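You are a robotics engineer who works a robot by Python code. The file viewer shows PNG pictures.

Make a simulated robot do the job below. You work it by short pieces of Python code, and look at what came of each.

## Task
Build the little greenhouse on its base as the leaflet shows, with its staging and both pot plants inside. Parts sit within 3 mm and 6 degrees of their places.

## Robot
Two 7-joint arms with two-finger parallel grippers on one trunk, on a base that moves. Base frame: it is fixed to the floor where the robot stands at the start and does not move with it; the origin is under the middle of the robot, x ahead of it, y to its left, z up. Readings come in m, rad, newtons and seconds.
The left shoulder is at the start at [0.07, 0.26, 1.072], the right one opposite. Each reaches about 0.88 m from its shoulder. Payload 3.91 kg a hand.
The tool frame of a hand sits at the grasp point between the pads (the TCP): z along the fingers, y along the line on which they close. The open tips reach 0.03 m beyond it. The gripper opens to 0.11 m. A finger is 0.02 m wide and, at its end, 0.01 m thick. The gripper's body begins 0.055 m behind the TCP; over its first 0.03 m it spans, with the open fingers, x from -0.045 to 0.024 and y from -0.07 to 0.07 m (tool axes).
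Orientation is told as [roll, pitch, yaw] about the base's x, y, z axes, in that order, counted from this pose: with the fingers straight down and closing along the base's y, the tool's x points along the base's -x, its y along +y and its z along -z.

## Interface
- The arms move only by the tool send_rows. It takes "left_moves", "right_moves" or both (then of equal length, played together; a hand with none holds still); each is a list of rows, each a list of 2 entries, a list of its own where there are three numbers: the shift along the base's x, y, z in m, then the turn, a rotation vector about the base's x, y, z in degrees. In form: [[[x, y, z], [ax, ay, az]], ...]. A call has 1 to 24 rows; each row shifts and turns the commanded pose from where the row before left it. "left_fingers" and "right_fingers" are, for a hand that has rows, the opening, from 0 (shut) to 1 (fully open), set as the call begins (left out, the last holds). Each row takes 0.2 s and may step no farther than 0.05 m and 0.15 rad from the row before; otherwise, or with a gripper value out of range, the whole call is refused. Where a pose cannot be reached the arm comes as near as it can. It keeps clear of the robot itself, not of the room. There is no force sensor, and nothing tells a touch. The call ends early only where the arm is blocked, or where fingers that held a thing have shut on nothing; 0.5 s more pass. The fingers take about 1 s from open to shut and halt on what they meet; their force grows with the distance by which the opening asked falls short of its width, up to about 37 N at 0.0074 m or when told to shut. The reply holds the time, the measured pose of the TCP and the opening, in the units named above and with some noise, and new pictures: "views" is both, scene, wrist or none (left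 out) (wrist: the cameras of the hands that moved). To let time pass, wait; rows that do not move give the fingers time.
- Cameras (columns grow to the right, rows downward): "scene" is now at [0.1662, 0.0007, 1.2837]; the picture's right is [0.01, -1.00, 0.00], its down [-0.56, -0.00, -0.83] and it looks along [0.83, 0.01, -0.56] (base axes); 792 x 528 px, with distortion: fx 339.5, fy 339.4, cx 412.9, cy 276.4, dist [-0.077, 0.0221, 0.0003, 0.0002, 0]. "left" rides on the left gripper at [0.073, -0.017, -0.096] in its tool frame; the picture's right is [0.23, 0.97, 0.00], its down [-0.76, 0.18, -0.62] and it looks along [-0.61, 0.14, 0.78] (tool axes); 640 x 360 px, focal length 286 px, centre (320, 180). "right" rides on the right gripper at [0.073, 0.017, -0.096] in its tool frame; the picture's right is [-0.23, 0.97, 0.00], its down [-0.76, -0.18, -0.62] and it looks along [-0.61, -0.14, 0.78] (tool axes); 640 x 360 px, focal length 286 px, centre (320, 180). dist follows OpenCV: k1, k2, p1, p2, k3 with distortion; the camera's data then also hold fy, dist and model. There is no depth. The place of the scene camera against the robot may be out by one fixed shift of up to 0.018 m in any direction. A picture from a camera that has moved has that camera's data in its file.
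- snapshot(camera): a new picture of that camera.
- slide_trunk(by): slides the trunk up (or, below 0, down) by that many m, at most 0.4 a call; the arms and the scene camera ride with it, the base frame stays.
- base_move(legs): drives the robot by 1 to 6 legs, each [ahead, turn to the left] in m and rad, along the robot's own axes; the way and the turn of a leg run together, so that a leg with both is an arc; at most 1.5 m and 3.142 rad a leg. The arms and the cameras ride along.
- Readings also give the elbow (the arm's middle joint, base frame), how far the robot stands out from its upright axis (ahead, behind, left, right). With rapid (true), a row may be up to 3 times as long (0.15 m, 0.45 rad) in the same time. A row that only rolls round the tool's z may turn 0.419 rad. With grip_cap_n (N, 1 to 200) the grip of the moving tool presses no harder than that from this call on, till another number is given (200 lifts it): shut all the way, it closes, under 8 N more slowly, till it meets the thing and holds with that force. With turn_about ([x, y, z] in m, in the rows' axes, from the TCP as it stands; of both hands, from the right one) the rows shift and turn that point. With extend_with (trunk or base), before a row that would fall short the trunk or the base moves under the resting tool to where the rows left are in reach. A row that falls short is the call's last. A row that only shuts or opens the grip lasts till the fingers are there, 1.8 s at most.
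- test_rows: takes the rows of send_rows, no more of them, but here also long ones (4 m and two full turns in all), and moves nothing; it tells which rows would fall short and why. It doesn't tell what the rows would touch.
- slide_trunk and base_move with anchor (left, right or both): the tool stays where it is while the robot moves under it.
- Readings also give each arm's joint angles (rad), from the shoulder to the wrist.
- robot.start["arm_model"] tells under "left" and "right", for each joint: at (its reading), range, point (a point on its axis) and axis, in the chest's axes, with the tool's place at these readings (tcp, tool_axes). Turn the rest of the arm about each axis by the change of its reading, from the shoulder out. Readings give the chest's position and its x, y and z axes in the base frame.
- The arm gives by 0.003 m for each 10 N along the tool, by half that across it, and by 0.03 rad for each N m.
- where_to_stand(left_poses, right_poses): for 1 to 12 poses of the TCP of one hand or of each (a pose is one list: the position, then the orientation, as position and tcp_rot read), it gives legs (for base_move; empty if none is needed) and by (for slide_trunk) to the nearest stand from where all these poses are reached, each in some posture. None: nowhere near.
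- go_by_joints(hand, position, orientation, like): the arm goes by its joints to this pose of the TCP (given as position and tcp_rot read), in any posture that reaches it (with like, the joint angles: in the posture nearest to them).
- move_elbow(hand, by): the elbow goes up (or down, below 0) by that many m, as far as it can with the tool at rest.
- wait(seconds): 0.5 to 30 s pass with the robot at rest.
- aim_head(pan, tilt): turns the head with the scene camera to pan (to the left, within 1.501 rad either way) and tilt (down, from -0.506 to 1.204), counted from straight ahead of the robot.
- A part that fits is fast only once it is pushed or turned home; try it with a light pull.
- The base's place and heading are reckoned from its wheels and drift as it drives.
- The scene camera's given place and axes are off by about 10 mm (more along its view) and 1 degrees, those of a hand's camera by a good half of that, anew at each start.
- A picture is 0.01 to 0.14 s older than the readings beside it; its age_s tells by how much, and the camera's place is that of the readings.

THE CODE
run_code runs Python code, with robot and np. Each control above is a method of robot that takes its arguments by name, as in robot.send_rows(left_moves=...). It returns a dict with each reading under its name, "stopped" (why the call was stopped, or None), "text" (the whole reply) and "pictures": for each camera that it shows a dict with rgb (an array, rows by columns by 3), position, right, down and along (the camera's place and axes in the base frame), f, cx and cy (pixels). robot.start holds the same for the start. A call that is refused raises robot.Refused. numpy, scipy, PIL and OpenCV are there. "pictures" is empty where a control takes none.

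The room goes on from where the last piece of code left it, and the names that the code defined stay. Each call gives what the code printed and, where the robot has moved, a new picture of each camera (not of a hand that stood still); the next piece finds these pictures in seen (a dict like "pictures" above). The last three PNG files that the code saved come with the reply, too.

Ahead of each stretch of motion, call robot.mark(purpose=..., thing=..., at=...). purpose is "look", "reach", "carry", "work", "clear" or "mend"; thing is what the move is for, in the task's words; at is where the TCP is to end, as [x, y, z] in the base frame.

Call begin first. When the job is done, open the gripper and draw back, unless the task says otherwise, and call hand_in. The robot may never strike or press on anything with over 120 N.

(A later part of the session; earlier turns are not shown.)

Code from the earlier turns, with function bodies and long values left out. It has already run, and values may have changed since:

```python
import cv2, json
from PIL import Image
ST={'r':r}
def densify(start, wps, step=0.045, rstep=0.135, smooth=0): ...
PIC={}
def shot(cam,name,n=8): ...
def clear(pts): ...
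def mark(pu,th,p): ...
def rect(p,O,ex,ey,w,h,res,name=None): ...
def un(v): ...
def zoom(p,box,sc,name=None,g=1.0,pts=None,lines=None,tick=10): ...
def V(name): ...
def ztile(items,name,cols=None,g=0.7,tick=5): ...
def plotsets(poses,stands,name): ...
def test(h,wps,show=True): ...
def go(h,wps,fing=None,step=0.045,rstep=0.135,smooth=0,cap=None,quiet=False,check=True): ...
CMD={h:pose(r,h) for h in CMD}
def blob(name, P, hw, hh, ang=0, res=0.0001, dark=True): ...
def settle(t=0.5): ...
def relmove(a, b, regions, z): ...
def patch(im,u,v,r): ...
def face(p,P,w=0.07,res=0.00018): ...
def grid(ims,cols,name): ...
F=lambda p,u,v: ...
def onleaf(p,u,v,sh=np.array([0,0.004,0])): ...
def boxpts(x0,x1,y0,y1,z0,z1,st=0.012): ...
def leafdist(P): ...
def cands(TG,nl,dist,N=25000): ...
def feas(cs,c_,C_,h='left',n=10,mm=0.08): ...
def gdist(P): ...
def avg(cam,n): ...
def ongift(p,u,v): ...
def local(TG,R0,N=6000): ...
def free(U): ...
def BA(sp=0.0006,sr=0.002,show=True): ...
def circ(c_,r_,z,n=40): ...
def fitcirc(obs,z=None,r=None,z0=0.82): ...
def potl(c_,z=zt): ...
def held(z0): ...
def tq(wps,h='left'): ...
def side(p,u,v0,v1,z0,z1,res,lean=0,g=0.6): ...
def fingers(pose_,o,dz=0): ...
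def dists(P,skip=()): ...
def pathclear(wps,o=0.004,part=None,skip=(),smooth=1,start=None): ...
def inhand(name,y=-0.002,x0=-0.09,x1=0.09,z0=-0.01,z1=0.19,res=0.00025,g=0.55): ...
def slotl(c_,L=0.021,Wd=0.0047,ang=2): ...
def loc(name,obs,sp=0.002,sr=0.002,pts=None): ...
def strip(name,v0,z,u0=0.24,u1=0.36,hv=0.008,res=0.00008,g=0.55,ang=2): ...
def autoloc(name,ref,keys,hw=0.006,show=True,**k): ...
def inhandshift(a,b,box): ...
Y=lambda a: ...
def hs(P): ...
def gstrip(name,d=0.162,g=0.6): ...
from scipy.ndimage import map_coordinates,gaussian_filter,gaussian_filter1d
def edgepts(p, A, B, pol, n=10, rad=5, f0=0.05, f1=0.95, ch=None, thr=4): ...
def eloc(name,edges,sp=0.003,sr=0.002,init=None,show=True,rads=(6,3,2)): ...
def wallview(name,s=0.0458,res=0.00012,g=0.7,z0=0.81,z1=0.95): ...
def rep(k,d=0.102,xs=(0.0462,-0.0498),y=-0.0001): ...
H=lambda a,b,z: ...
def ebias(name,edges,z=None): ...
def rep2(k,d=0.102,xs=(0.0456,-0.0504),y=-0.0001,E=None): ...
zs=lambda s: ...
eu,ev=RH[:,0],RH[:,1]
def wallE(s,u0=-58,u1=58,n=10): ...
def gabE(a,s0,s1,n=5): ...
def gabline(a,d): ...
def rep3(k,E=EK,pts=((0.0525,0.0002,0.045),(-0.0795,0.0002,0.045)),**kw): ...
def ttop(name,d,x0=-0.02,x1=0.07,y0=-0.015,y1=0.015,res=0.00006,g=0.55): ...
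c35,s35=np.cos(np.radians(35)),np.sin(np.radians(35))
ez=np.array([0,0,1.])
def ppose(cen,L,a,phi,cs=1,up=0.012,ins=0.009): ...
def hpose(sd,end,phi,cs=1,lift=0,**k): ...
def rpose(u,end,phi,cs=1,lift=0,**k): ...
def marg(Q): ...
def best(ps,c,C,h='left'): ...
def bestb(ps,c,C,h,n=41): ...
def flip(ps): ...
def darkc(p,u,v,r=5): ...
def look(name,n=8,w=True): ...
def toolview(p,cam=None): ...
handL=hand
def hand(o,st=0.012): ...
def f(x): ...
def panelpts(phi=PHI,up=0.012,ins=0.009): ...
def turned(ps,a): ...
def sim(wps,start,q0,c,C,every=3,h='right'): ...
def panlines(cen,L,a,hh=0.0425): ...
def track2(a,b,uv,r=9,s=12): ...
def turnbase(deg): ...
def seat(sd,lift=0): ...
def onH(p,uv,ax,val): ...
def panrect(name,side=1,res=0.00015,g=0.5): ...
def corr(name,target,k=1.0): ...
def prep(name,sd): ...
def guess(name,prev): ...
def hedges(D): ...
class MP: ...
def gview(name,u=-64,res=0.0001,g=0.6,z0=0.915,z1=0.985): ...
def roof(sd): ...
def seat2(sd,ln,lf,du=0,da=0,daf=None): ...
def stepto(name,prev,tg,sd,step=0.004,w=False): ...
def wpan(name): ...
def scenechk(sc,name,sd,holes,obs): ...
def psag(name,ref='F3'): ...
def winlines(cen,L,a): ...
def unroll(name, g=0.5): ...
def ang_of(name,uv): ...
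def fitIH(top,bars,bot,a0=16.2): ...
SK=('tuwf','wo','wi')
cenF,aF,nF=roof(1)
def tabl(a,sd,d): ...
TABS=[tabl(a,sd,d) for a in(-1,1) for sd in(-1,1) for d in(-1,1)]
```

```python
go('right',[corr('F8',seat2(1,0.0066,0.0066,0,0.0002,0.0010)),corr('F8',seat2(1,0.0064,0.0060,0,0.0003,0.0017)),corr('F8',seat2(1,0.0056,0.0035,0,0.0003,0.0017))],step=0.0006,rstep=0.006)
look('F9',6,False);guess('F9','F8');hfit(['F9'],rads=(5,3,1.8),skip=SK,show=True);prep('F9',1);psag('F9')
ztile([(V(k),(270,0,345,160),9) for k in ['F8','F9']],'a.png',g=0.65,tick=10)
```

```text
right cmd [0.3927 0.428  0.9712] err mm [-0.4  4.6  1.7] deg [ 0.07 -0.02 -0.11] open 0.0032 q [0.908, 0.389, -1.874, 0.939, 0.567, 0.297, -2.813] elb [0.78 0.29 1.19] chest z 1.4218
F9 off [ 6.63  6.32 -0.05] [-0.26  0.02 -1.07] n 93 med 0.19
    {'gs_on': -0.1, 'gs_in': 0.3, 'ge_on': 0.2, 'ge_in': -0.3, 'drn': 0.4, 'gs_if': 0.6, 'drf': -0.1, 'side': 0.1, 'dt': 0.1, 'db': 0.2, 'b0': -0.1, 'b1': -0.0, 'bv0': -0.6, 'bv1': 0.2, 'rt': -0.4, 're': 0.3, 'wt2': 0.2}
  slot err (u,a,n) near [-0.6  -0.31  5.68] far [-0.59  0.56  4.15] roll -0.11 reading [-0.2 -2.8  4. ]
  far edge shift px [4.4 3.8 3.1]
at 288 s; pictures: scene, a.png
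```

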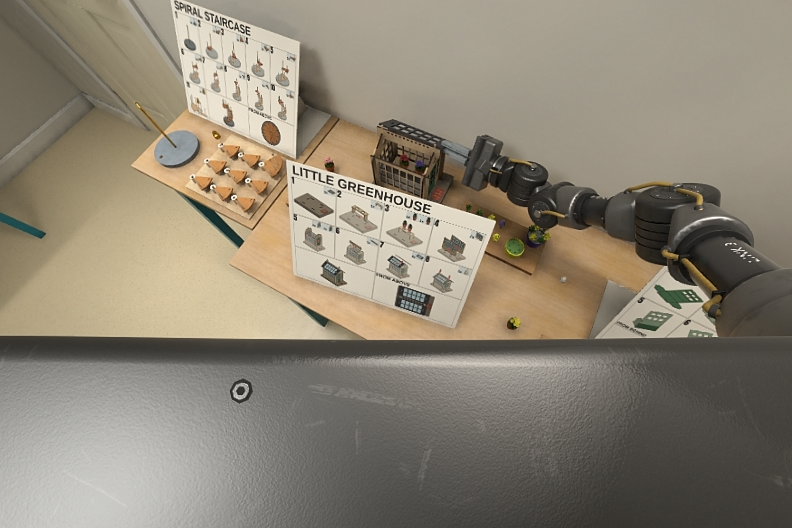

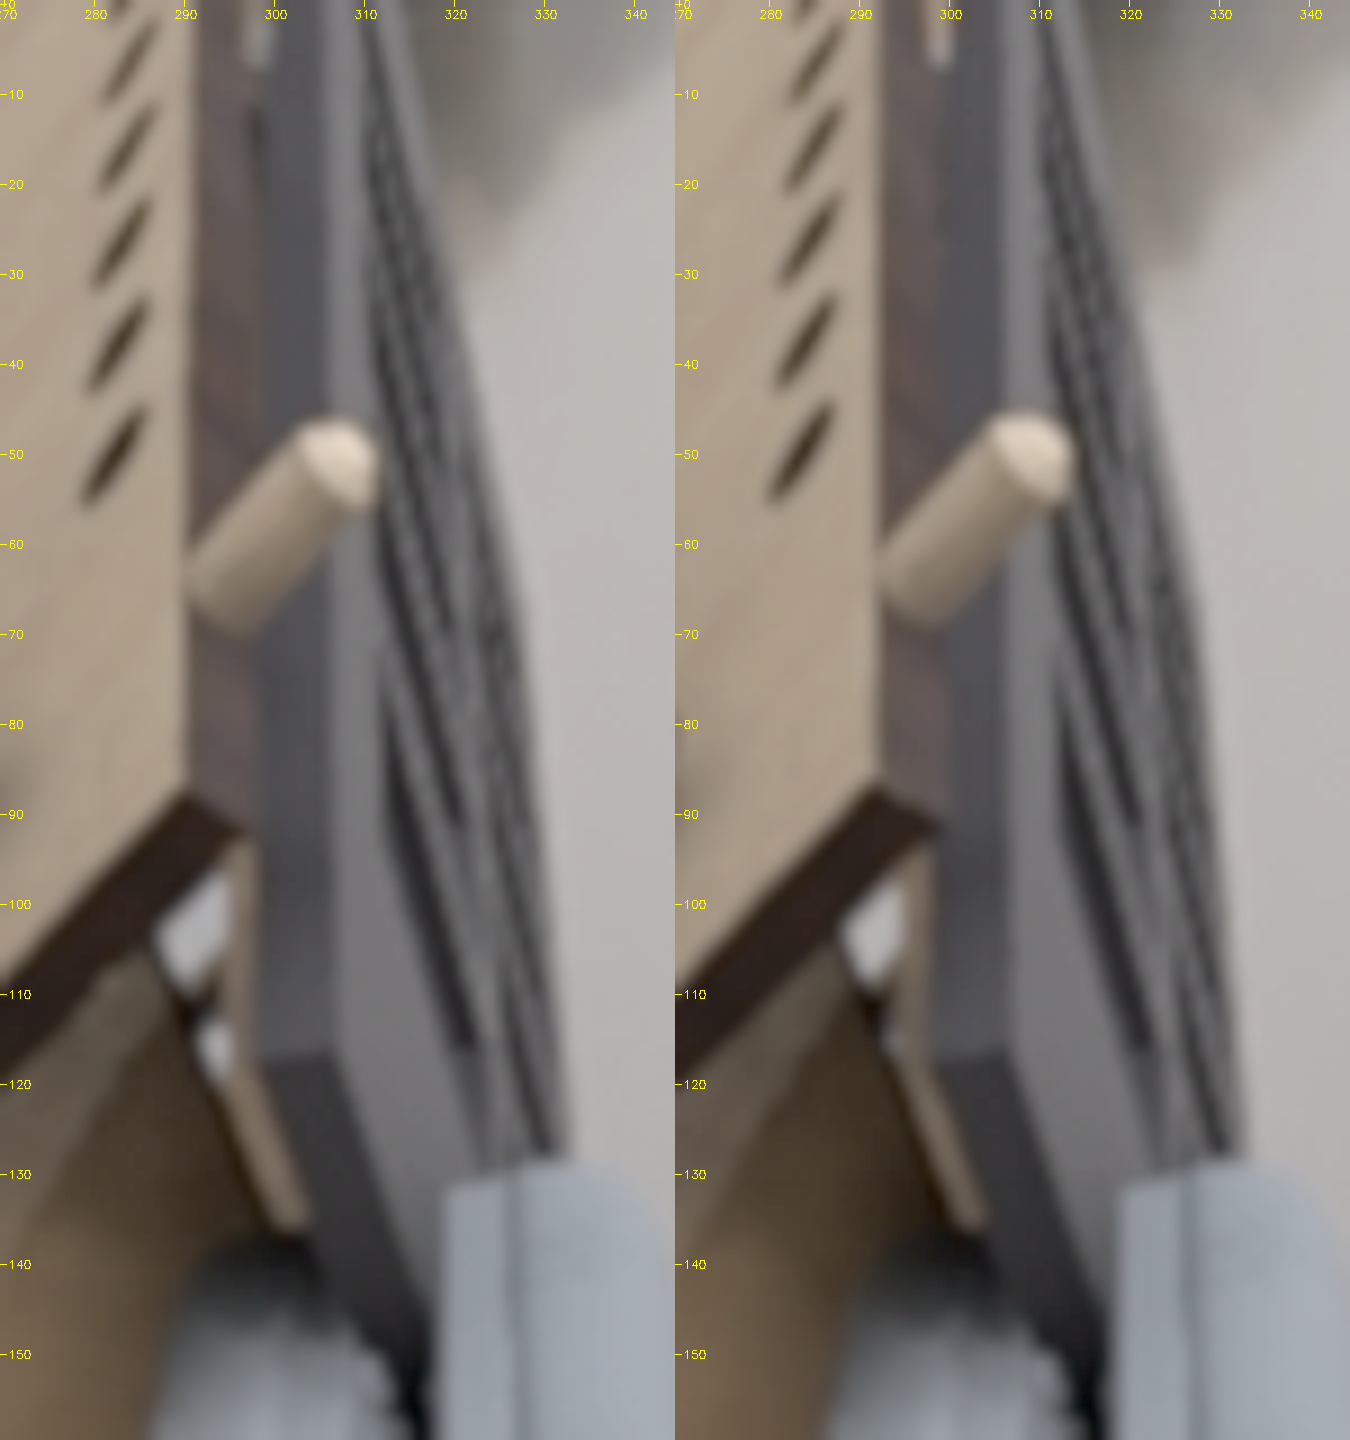

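```python
def wgim(name,res=0.0002): return rect(V(name),H(-64,-45,0.85),ev,ez,0.06,0.085,res).astype('f4').mean(2)
def wshift(name,ref='F2'):
    A=wgim(ref);B=wgim(name);hp=lambda x:gaussian_filter(x,2)-gaussian_filter(x,14);A=hp(A);B=hp(B)
    T=A[25:200,110:240];m=cv2.matchTemplate(B[0:225,85:265],T,cv2.TM_CCOEFF_NORMED);y,x=np.unravel_index(m.argmax(),m.shape);dv,dz=(x-25)*0.2,-(y-25)*0.2
    print(name,'window gable shift dv,dz',round(dv,1),round(dz,1),'along a',round(-dv*c35+dz*s35,2),'ncc',m.max().round(2));return dv,dz
for k in ['F1','F3','F5','F6','F7','F8','F9']: wshift(k)
Image.fromarray(np.hstack([wgim(k) for k in ['F1','F2','F3','F7','F9']]).astype('u1')).save('b.png')
for k,pts in (('F1',[(269.5,61.7),(269.5,64.0),(275,77.3)]),('F2',[(280,23.3),(280,25.6),(286.5,44.4)])):
    o=[]
    for uv,u in zip(pts,(-68,-64,-64)): o.append(((onH(V(k),uv,0,u)-cenF)@aF*1000).round(2))
    print(k,o)
Image.fromarray(np.hstack([unroll(k) for k in ['R6','F7','F8','F9']])).save('a.png')
```

```text
F1 window gable shift dv,dz -0.6 0.6 along a 0.84 ncc 0.98
F3 window gable shift dv,dz 0.0 0.0 along a 0.0 ncc 0.96
F5 window gable shift dv,dz 0.0 -0.2 along a -0.11 ncc 0.95
F6 window gable shift dv,dz -0.6 0.0 along a 0.49 ncc 0.96
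F7 window gable shift dv,dz -0.4 0.0 along a 0.33 ncc 0.96
F8 window gable shift dv,dz -0.8 0.0 along a 0.66 ncc 0.95
F9 window gable shift dv,dz -0.4 0.2 along a 0.44 ncc 0.95
F1 [np.float64(10.04), np.float64(9.94), np.float64(-6.14)]
F2 [np.float64(9.6), np.float64(9.71), np.float64(-6.35)]
at 288 s; pictures: b.png, a.png
```

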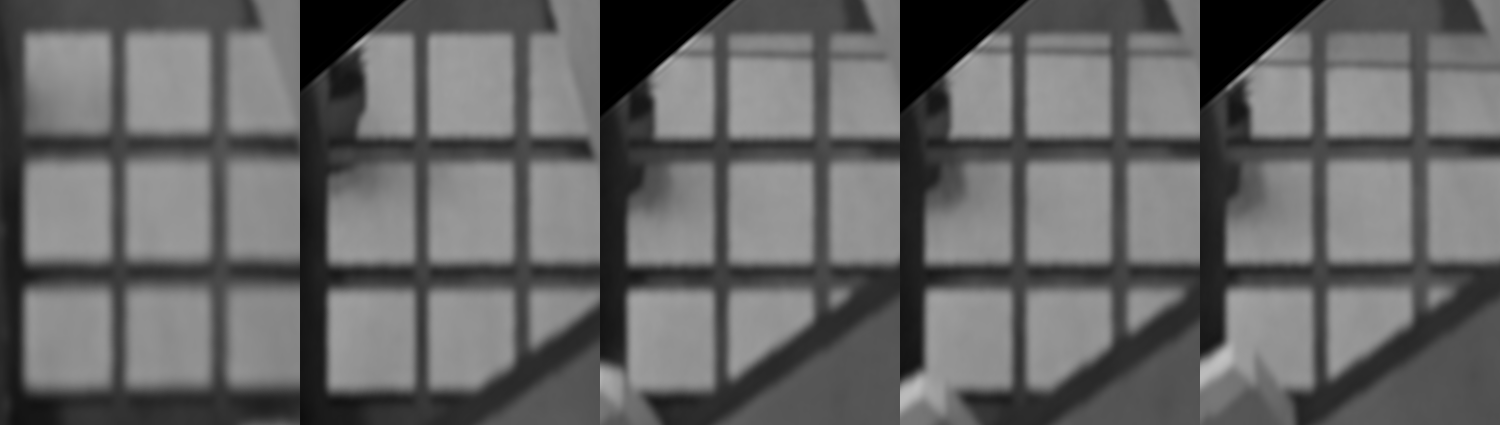

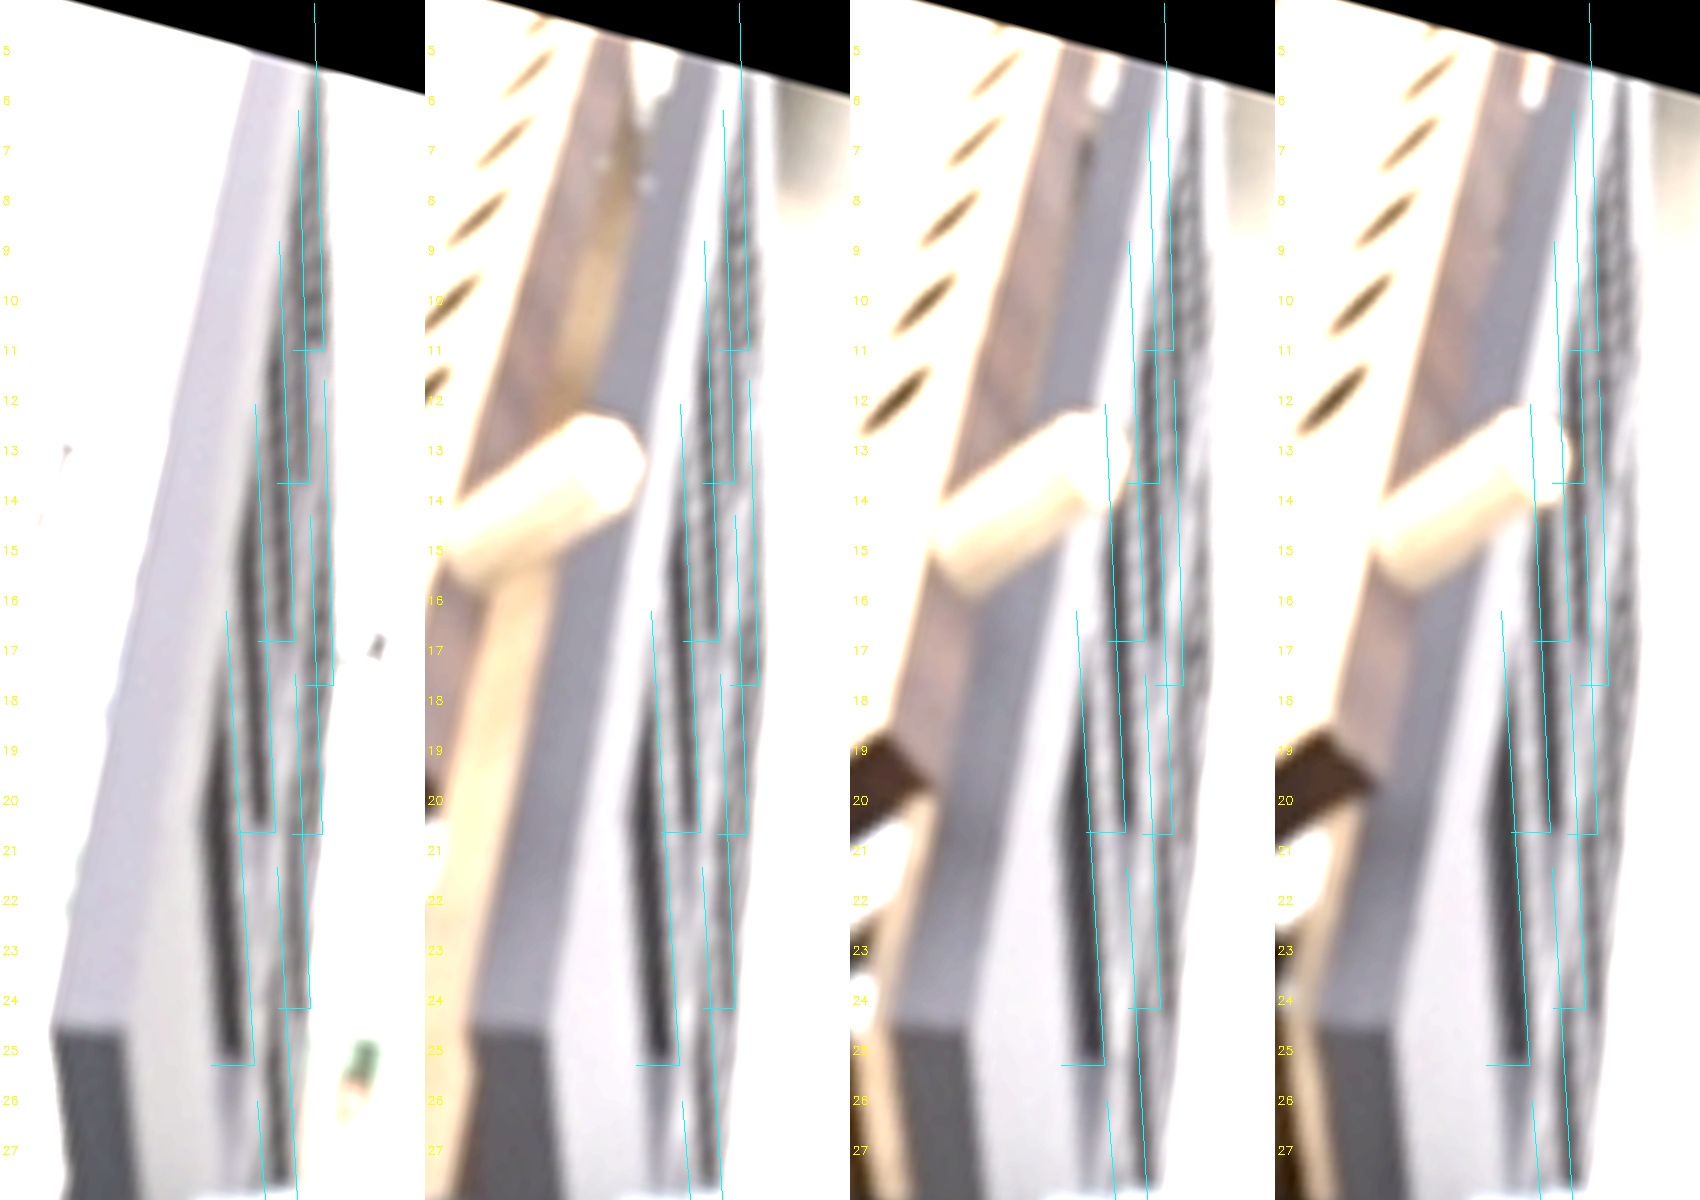

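```python
go('right',[corr('F9',seat2(1,0.0060,0.0080,-0.0002,0.0,0.0012)),corr('F9',seat2(1,0.0060,0.0078,-0.0002,0.0002,0.0024)),corr('F9',seat2(1,0.0052,0.0038,-0.0002,0.0002,0.0024))],step=0.0006,rstep=0.007)
look('F10',6,False);guess('F10','F9');hfit(['F10'],rads=(5,3,1.8),skip=SK,show=True);prep('F10',1);psag('F10');wshift('F10')
ztile([(V(k),(270,0,345,160),9) for k in ['F9','F10']],'a.png',g=0.65,tick=10)
```

```text
right cmd [0.3934 0.4276 0.9709] err mm [-0.1  3.2  1.8] deg [-0.12 -0.09  0.35] open 0.0032 q [0.904, 0.386, -1.873, 0.925, 0.569, 0.326, -2.806] elb [0.78 0.29 1.19] chest z 1.4218
F10 off [ 7.25  6.57 -0.46] [-0.51 -0.08 -0.58] n 87 med 0.19
    {'gs_on': -0.2, 'gs_in': 0.4, 'ge_on': 0.4, 'ge_in': -0.3, 'drn': 0.4, 'gs_if': 0.1, 'drf': 0.0, 'side': -0.1, 'dt': 0.1, 'db': -0.0, 'b0': 0.0, 'b1': -0.1, 'bv0': -1.2, 'bv1': 0.8, 're': 0.2, 'wt2': -0.8}
  slot err (u,a,n) near [0.3  0.01 4.67] far [0.35 3.04 2.47] roll 0.26 reading [-0.  -1.6  3.3]
  far edge shift px [1.4 0.9 0.3]
F10 window gable shift dv,dz 0.0 0.2 along a 0.11 ncc 0.94
at 290 s; pictures: scene, a.png
```

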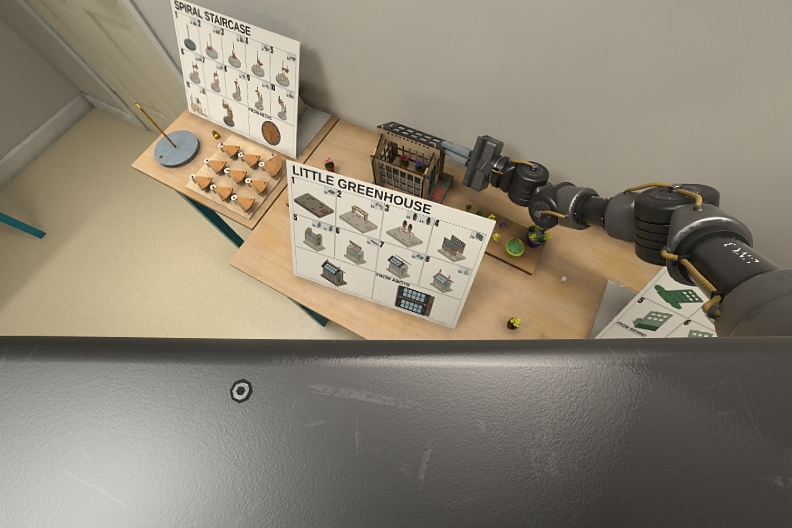

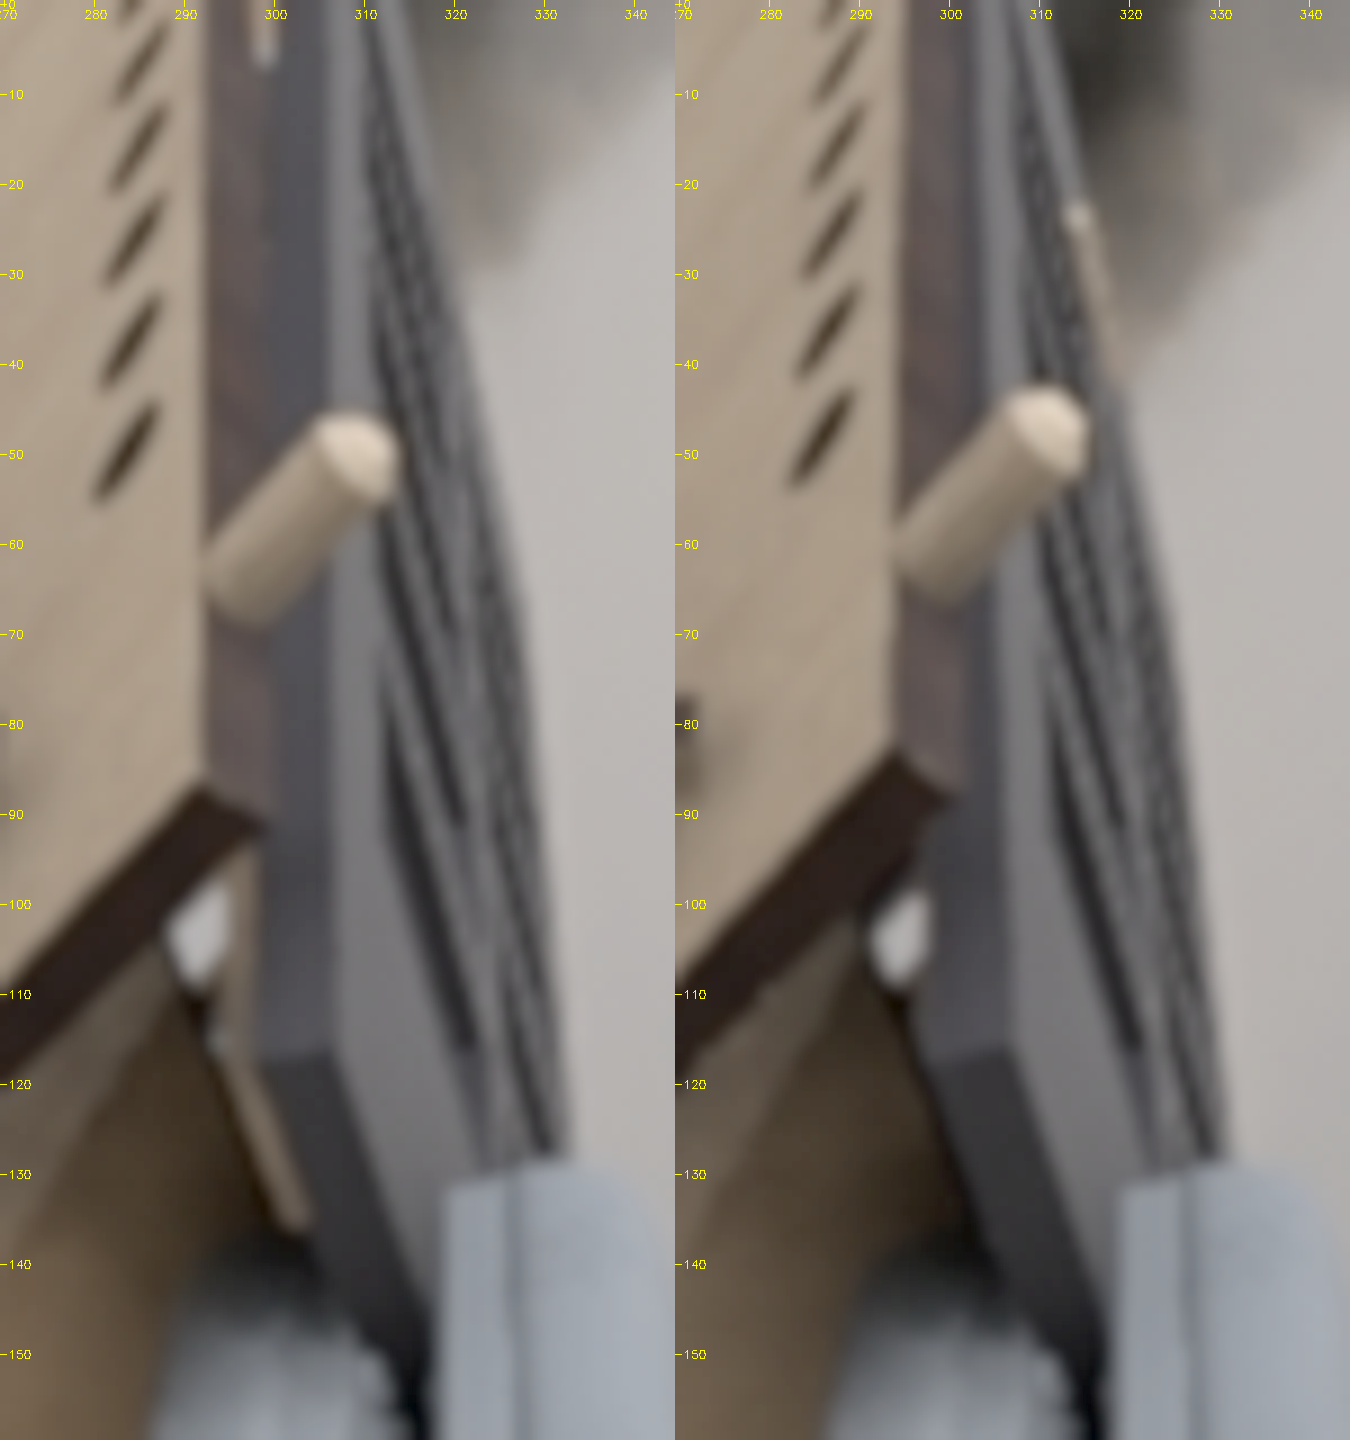

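```python
go('right',[corr('F10',seat2(1,0.0002,-0.0003,0.0,-0.0007,0.0015))],step=0.0012,rstep=0.007)
look('F11',6,False);guess('F11','F10');hfit(['F11'],rads=(5,3,1.8),skip=SK,show=True);prep('F11',1);psag('F11');wshift('F11')
ztile([(V(k),(270,0,345,160),9) for k in ['F10','F11']],'a.png',g=0.65,tick=10)
```

```text
right cmd [0.393  0.4251 0.9665] err mm [-2.8  2.2  2. ] deg [-0.17 -0.51  0.4 ] open 0.0032 q [0.892, 0.379, -1.869, 0.922, 0.576, 0.312, -2.812] elb [0.78 0.29 1.19] chest z 1.4218
F11 off [5.78 6.63 0.09] [-0.72 -0.59 -0.39] n 87 med 0.29
    {'gs_on': -0.3, 'gs_in': 0.4, 'ge_on': 0.2, 'ge_in': -0.2, 'drn': 0.3, 'drf': -0.1, 'tudn': -1.4, 'side': -0.1, 'dt': 0.3, 'db': 0.2, 'b0': -0.1, 'b1': 0.1, 'bv0': -1.1, 'bv1': 0.7, 're': -0.1, 'wt2': 0.1}
  slot err (u,a,n) near [-1.41 -0.56  0.29] far [-1.39  1.34 -1.39] roll 0.25 reading [-2.7 -0.8  3. ]
  far edge shift px [-2.9  0.8  0.5]
F11 window gable shift dv,dz 0.2 -0.6 along a -0.51 ncc 0.92
at 292 s; pictures: scene, right, a.png
```

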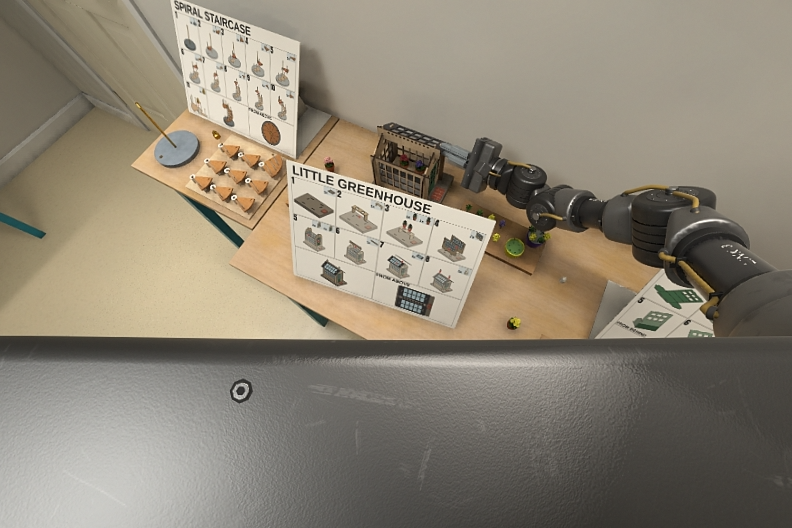

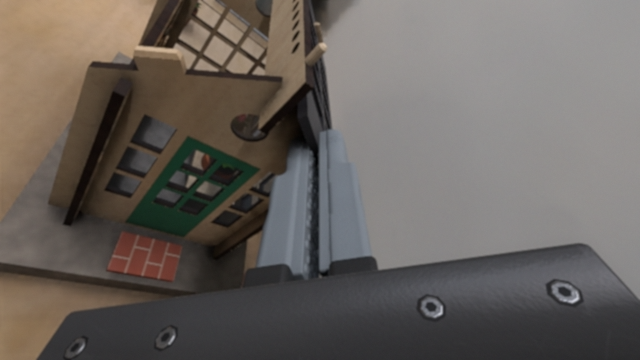

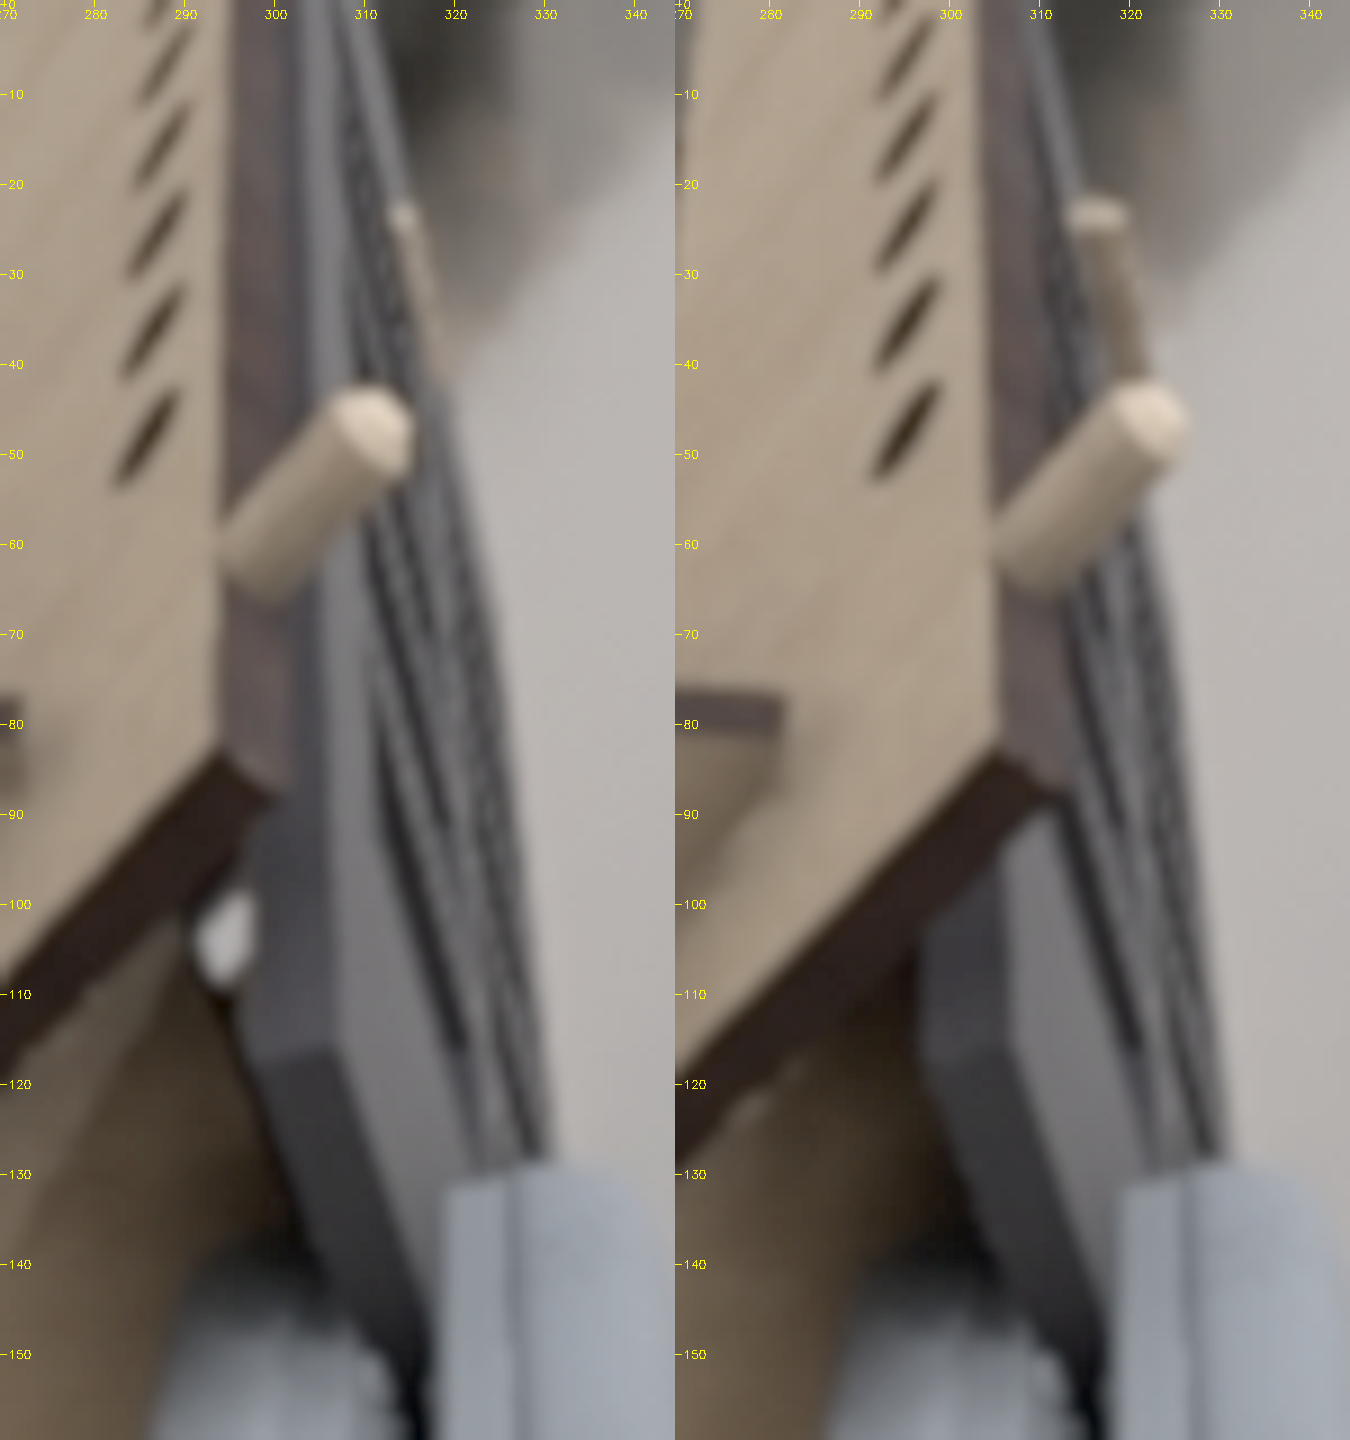

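```python
pc_,Rc_=CMD['right']
mark('clear','first roof panel',pc_-0.05*Rc_[:,2])
go('right',[(pc_+[0.001,0.0006,-0.0003],Rc_)],fing=0.014)
assert ST['r']['right_opening']>0.012
shot('right','F12',6)
go('right',[(CMD['right'][0]-0.05*Rc_[:,2]+0.002*nF,Rc_)],step=0.012)
shot('right','F13',8)
for k in ['F12','F13']: guess(k,'F8');hfit([k],rads=(6,3,1.8),skip=SK+('gs_of','gs_if','ws_if','wfo'),show=True);prep(k,1)
zoom(V('F13'),(60,0,360,230),5,'a.png',g=0.7,lines=[panlines(cenF,-eu,aF,0.0437)[:1]+panlines(cenF,-eu,aF,0.0437)[3:4]])
ztile([(V(k),(270,0,345,160),9) for k in ['F12','F13']],'b.png',g=0.65,tick=10)
```

```text
right cmd [0.394  0.4257 0.9662] err mm [-2.   3.1  1.5] deg [-0.17 -0.51  0.4 ] open 0.0139 q [0.892, 0.38, -1.869, 0.92, 0.576, 0.314, -2.812] elb [0.78 0.29 1.19] chest z 1.4218
right cmd [0.4427 0.4183 0.9753] err mm [-0.9  3.2  0.4] deg [-0.17 -0.51  0.4 ] open 0.0139 q [0.901, 0.525, -1.908, 1.114, 0.613, 0.276, -2.855] elb [0.84 0.3  1.2 ] chest z 1.4218
F12 off [5.48 5.87 0.27] [-0.6  -0.58 -0.32] n 87 med 0.2
    {'gs_on': -0.3, 'gs_in': 0.3, 'ge_on': 0.3, 'ge_in': -0.2, 'drn': 0.2, 'drf': -0.2, 'tudn': -1.3, 'side': -0.1, 'dt': 0.2, 'db': 0.3, 'b0': -0.1, 'b1': -0.1, 'bv0': -1.1, 'bv1': 0.7, 're': -0.1, 'wt2': 0.1}
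  slot err (u,a,n) near [-0.75 -0.43  0.11] far [-0.72  1.62 -1.66] roll 0.12 reading [-1.9 -1.8  3.1]
F13 off [ 8.25  4.84 -1.44] [-0.43 -0.39 -0.62] n 84 med 0.18
    {'gs_on': -0.2, 'gs_in': 0.5, 'ge_on': 0.3, 'ge_in': -0.1, 'drn': 0.1, 'drf': -0.1, 'tudn': 0.3, 'side': -0.1, 'dt': 0.0, 'db': 0.2, 'b0': 0.2, 'b1': 0.1, 'bv0': -0.9, 'bv1': 0.7, 're': -0.2, 'wt2': -0.0}
  slot err (u,a,n) near [50.4  12.1   0.64] far [50.41 13.82 -0.4 ] roll -0.05 reading [-0.8 -2.4  2.1]
at 294 s; pictures: scene, right, a.png, b.png
```

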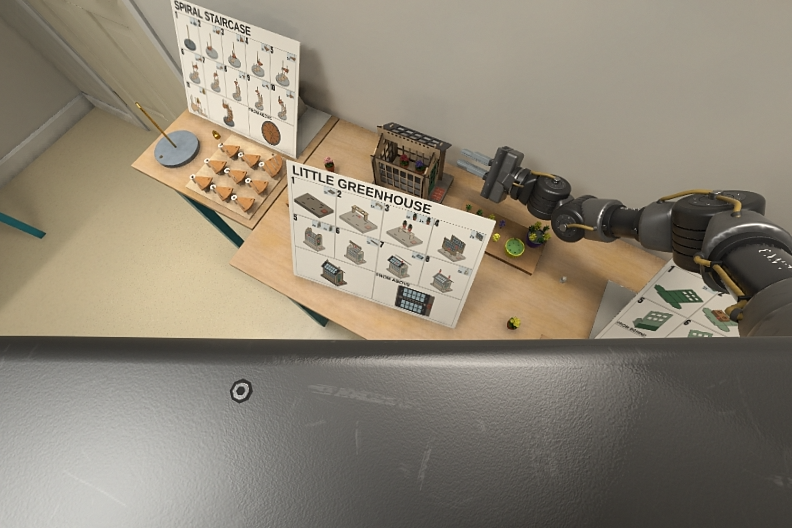

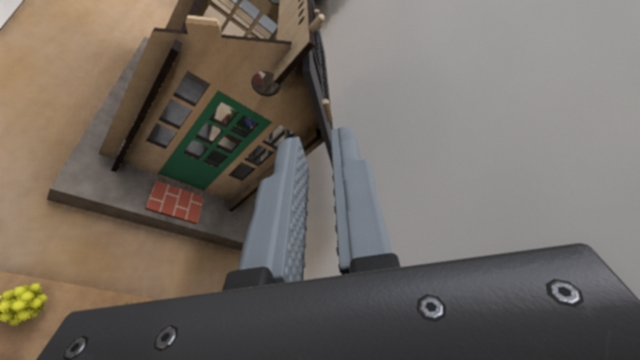

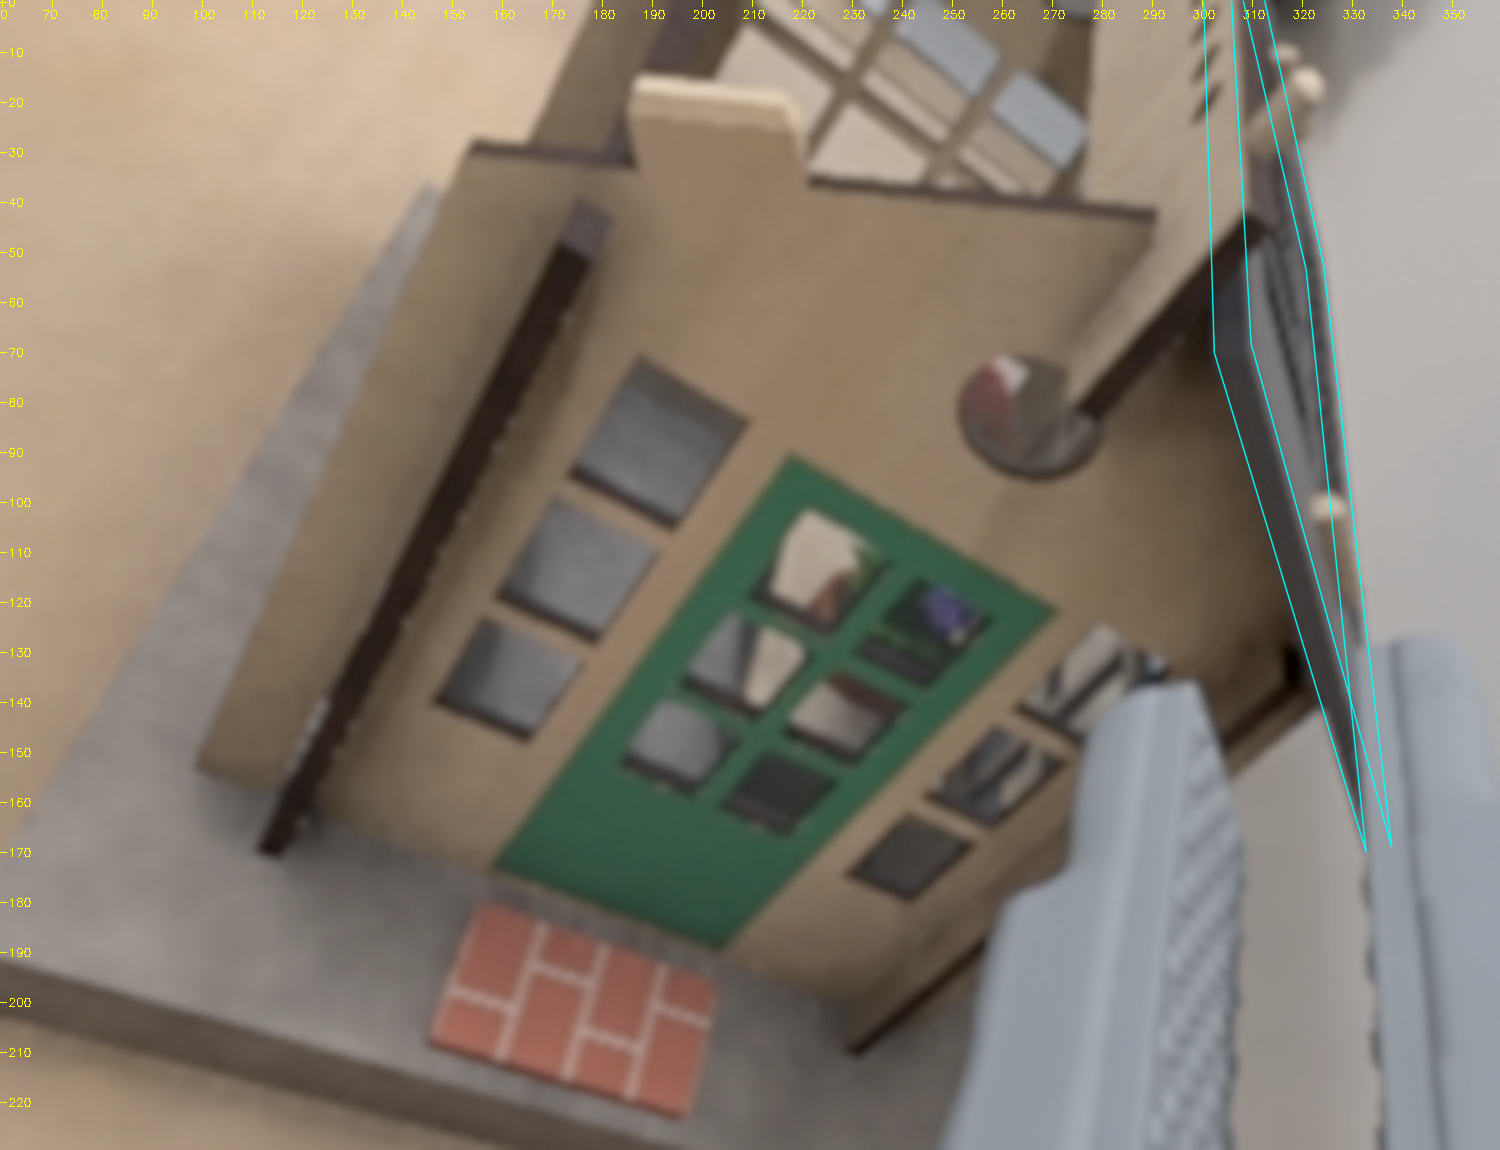

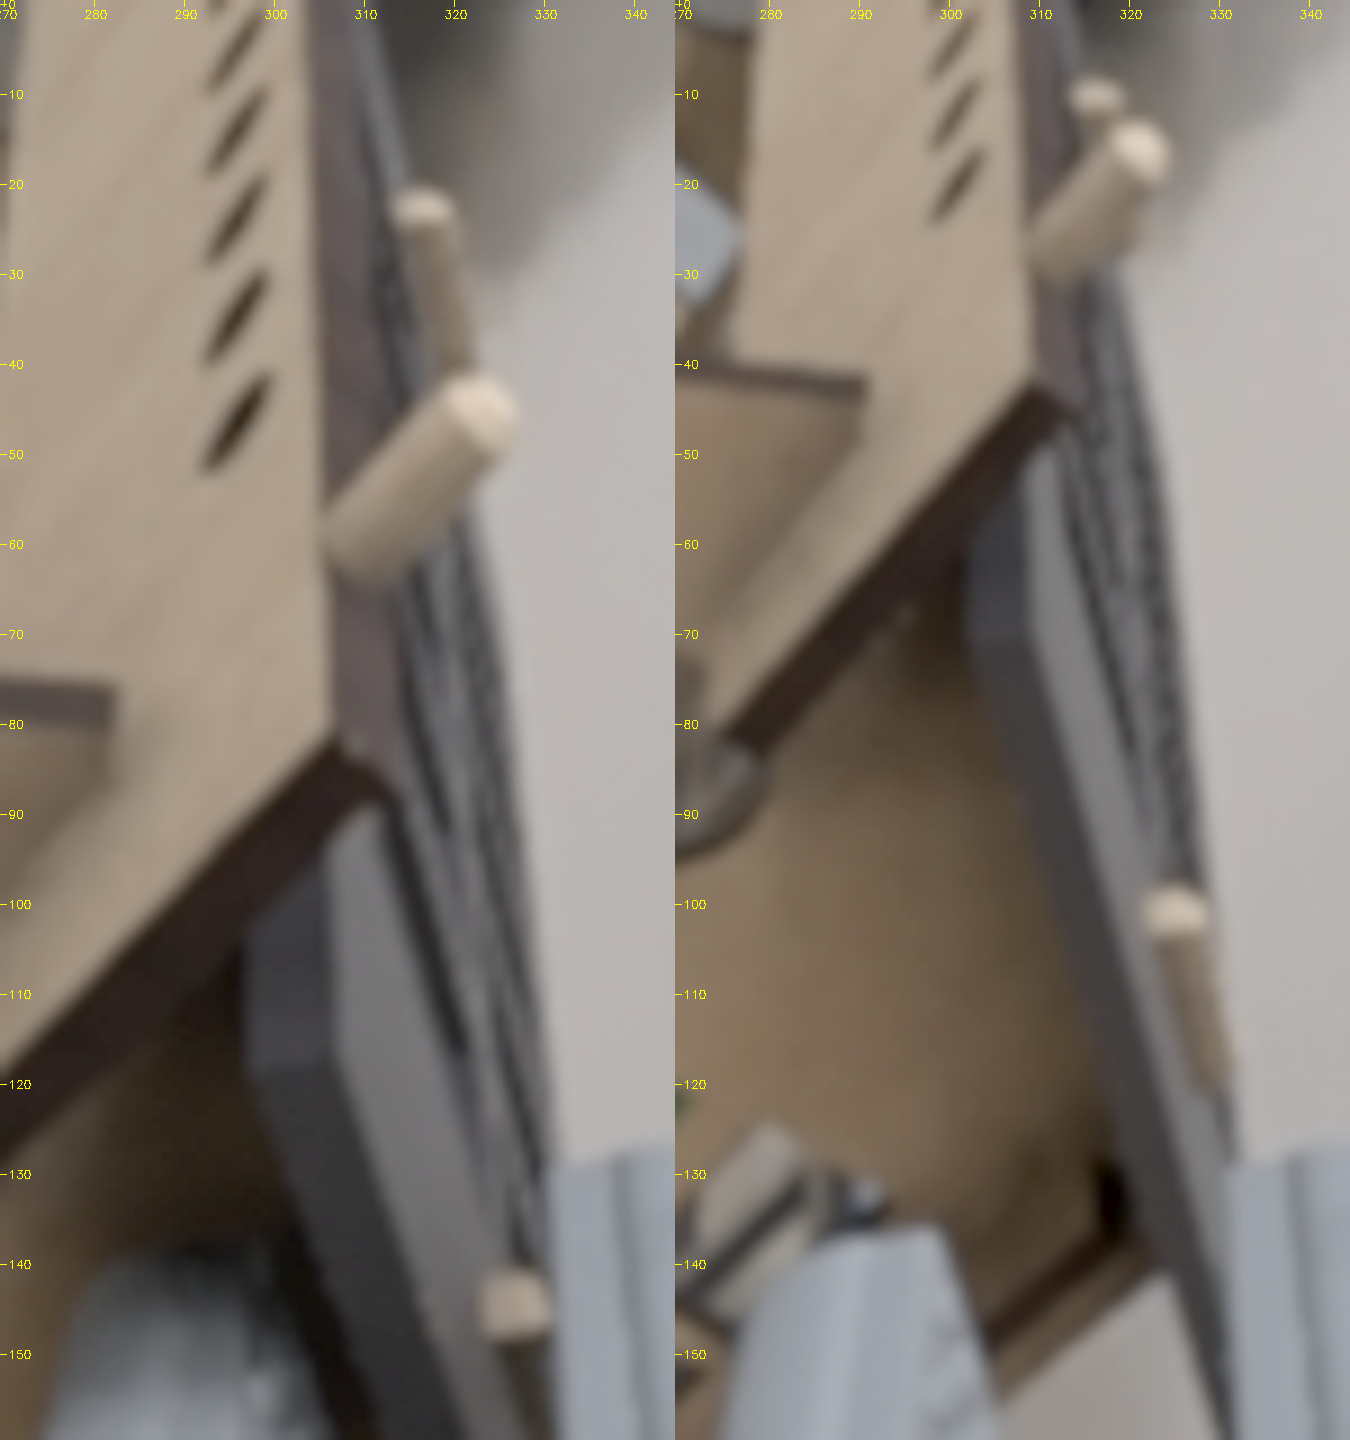

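```python
import inspect
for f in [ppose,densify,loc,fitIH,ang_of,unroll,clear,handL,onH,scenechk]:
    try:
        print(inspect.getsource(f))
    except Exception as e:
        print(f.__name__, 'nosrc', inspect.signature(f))
print(list(PIC.keys())[-40:])
print(ST['r']['text'])
s=shot('scene','S_n1',4);Image.fromarray(s['rgb']).save('a.png')
Image.fromarray(PIC['F13']['rgb']).save('b.png')
```

```text
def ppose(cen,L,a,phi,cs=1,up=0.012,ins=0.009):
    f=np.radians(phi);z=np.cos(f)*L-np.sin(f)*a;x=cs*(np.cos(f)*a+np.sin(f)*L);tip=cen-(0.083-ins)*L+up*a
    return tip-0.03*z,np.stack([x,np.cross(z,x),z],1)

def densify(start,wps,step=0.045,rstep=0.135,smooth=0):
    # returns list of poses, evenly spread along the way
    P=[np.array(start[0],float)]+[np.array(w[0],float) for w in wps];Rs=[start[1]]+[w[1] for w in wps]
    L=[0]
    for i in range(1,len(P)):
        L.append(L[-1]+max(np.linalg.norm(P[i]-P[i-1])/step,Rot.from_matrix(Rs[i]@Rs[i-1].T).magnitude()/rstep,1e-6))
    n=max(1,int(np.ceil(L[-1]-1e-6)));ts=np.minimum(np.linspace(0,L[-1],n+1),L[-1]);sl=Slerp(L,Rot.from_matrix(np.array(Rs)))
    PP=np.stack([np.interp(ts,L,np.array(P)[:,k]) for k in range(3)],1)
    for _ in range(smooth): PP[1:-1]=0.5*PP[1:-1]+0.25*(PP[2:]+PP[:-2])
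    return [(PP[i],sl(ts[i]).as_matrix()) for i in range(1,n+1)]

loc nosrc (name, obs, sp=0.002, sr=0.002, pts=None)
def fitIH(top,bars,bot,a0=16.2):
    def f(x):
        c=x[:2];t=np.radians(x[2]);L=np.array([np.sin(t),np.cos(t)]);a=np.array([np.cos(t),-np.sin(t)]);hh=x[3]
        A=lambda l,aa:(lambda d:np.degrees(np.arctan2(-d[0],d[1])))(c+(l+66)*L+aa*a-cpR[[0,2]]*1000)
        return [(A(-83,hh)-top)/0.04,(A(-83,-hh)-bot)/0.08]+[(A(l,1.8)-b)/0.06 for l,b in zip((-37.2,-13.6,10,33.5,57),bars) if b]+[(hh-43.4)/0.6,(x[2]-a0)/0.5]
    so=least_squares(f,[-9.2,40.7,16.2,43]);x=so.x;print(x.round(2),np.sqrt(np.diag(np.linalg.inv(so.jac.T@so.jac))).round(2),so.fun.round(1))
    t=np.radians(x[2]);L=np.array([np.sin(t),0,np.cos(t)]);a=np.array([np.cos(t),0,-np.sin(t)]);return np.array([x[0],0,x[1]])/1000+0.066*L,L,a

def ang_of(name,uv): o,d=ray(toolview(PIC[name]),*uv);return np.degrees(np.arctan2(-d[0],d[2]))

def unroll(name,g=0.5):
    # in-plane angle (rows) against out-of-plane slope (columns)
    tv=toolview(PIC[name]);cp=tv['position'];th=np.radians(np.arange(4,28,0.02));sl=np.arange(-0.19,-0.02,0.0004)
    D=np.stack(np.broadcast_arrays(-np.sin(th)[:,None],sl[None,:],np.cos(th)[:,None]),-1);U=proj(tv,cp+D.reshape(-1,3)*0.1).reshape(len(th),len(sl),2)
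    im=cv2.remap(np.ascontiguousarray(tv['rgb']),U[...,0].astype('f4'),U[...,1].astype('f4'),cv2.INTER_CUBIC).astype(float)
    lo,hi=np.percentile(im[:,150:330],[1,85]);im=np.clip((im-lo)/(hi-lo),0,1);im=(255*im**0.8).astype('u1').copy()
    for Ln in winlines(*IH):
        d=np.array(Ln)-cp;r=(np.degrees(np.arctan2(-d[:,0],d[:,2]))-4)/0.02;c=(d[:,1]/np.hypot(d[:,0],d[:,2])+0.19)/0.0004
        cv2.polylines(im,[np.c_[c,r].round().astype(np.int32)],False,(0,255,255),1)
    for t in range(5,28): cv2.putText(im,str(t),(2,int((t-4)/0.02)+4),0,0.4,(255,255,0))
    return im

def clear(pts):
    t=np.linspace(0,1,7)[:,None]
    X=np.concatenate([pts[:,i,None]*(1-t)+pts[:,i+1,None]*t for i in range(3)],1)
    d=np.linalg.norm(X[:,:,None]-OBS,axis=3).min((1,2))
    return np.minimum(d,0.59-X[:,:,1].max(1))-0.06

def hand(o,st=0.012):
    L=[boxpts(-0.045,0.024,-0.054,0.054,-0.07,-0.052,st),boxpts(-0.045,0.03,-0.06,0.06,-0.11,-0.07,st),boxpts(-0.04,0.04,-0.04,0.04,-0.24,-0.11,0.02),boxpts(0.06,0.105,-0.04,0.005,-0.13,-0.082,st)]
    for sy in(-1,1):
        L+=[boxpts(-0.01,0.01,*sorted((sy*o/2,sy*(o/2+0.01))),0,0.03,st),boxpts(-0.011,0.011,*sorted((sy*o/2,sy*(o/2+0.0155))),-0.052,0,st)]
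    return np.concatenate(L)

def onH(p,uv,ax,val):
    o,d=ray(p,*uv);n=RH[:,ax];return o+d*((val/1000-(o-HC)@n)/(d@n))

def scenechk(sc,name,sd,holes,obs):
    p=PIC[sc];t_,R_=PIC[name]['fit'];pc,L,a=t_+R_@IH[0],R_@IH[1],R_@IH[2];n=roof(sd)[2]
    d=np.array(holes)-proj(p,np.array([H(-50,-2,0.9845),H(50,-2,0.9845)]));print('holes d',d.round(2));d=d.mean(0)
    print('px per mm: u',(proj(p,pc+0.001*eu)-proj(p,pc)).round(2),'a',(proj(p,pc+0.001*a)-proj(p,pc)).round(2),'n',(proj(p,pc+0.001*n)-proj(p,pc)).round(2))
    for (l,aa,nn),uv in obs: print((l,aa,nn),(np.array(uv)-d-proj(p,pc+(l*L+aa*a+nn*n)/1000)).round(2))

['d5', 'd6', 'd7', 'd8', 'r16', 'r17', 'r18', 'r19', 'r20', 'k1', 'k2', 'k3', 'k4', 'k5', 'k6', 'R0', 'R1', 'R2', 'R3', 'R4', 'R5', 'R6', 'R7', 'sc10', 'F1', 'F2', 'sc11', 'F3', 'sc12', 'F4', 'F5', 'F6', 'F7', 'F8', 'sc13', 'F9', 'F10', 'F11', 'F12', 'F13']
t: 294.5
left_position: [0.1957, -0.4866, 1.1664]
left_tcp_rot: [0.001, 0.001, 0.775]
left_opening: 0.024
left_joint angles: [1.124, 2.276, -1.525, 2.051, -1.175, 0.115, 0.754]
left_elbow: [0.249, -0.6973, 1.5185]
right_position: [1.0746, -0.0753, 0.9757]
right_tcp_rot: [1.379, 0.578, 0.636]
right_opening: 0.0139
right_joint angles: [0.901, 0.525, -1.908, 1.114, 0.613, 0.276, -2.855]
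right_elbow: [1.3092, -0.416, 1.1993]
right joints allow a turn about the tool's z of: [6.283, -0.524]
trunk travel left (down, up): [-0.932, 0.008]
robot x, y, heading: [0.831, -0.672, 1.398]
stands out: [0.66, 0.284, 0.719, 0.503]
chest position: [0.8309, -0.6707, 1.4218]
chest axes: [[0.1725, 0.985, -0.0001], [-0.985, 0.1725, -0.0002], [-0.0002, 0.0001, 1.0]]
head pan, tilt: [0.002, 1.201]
at 294 s; pictures: a.png, b.png
```

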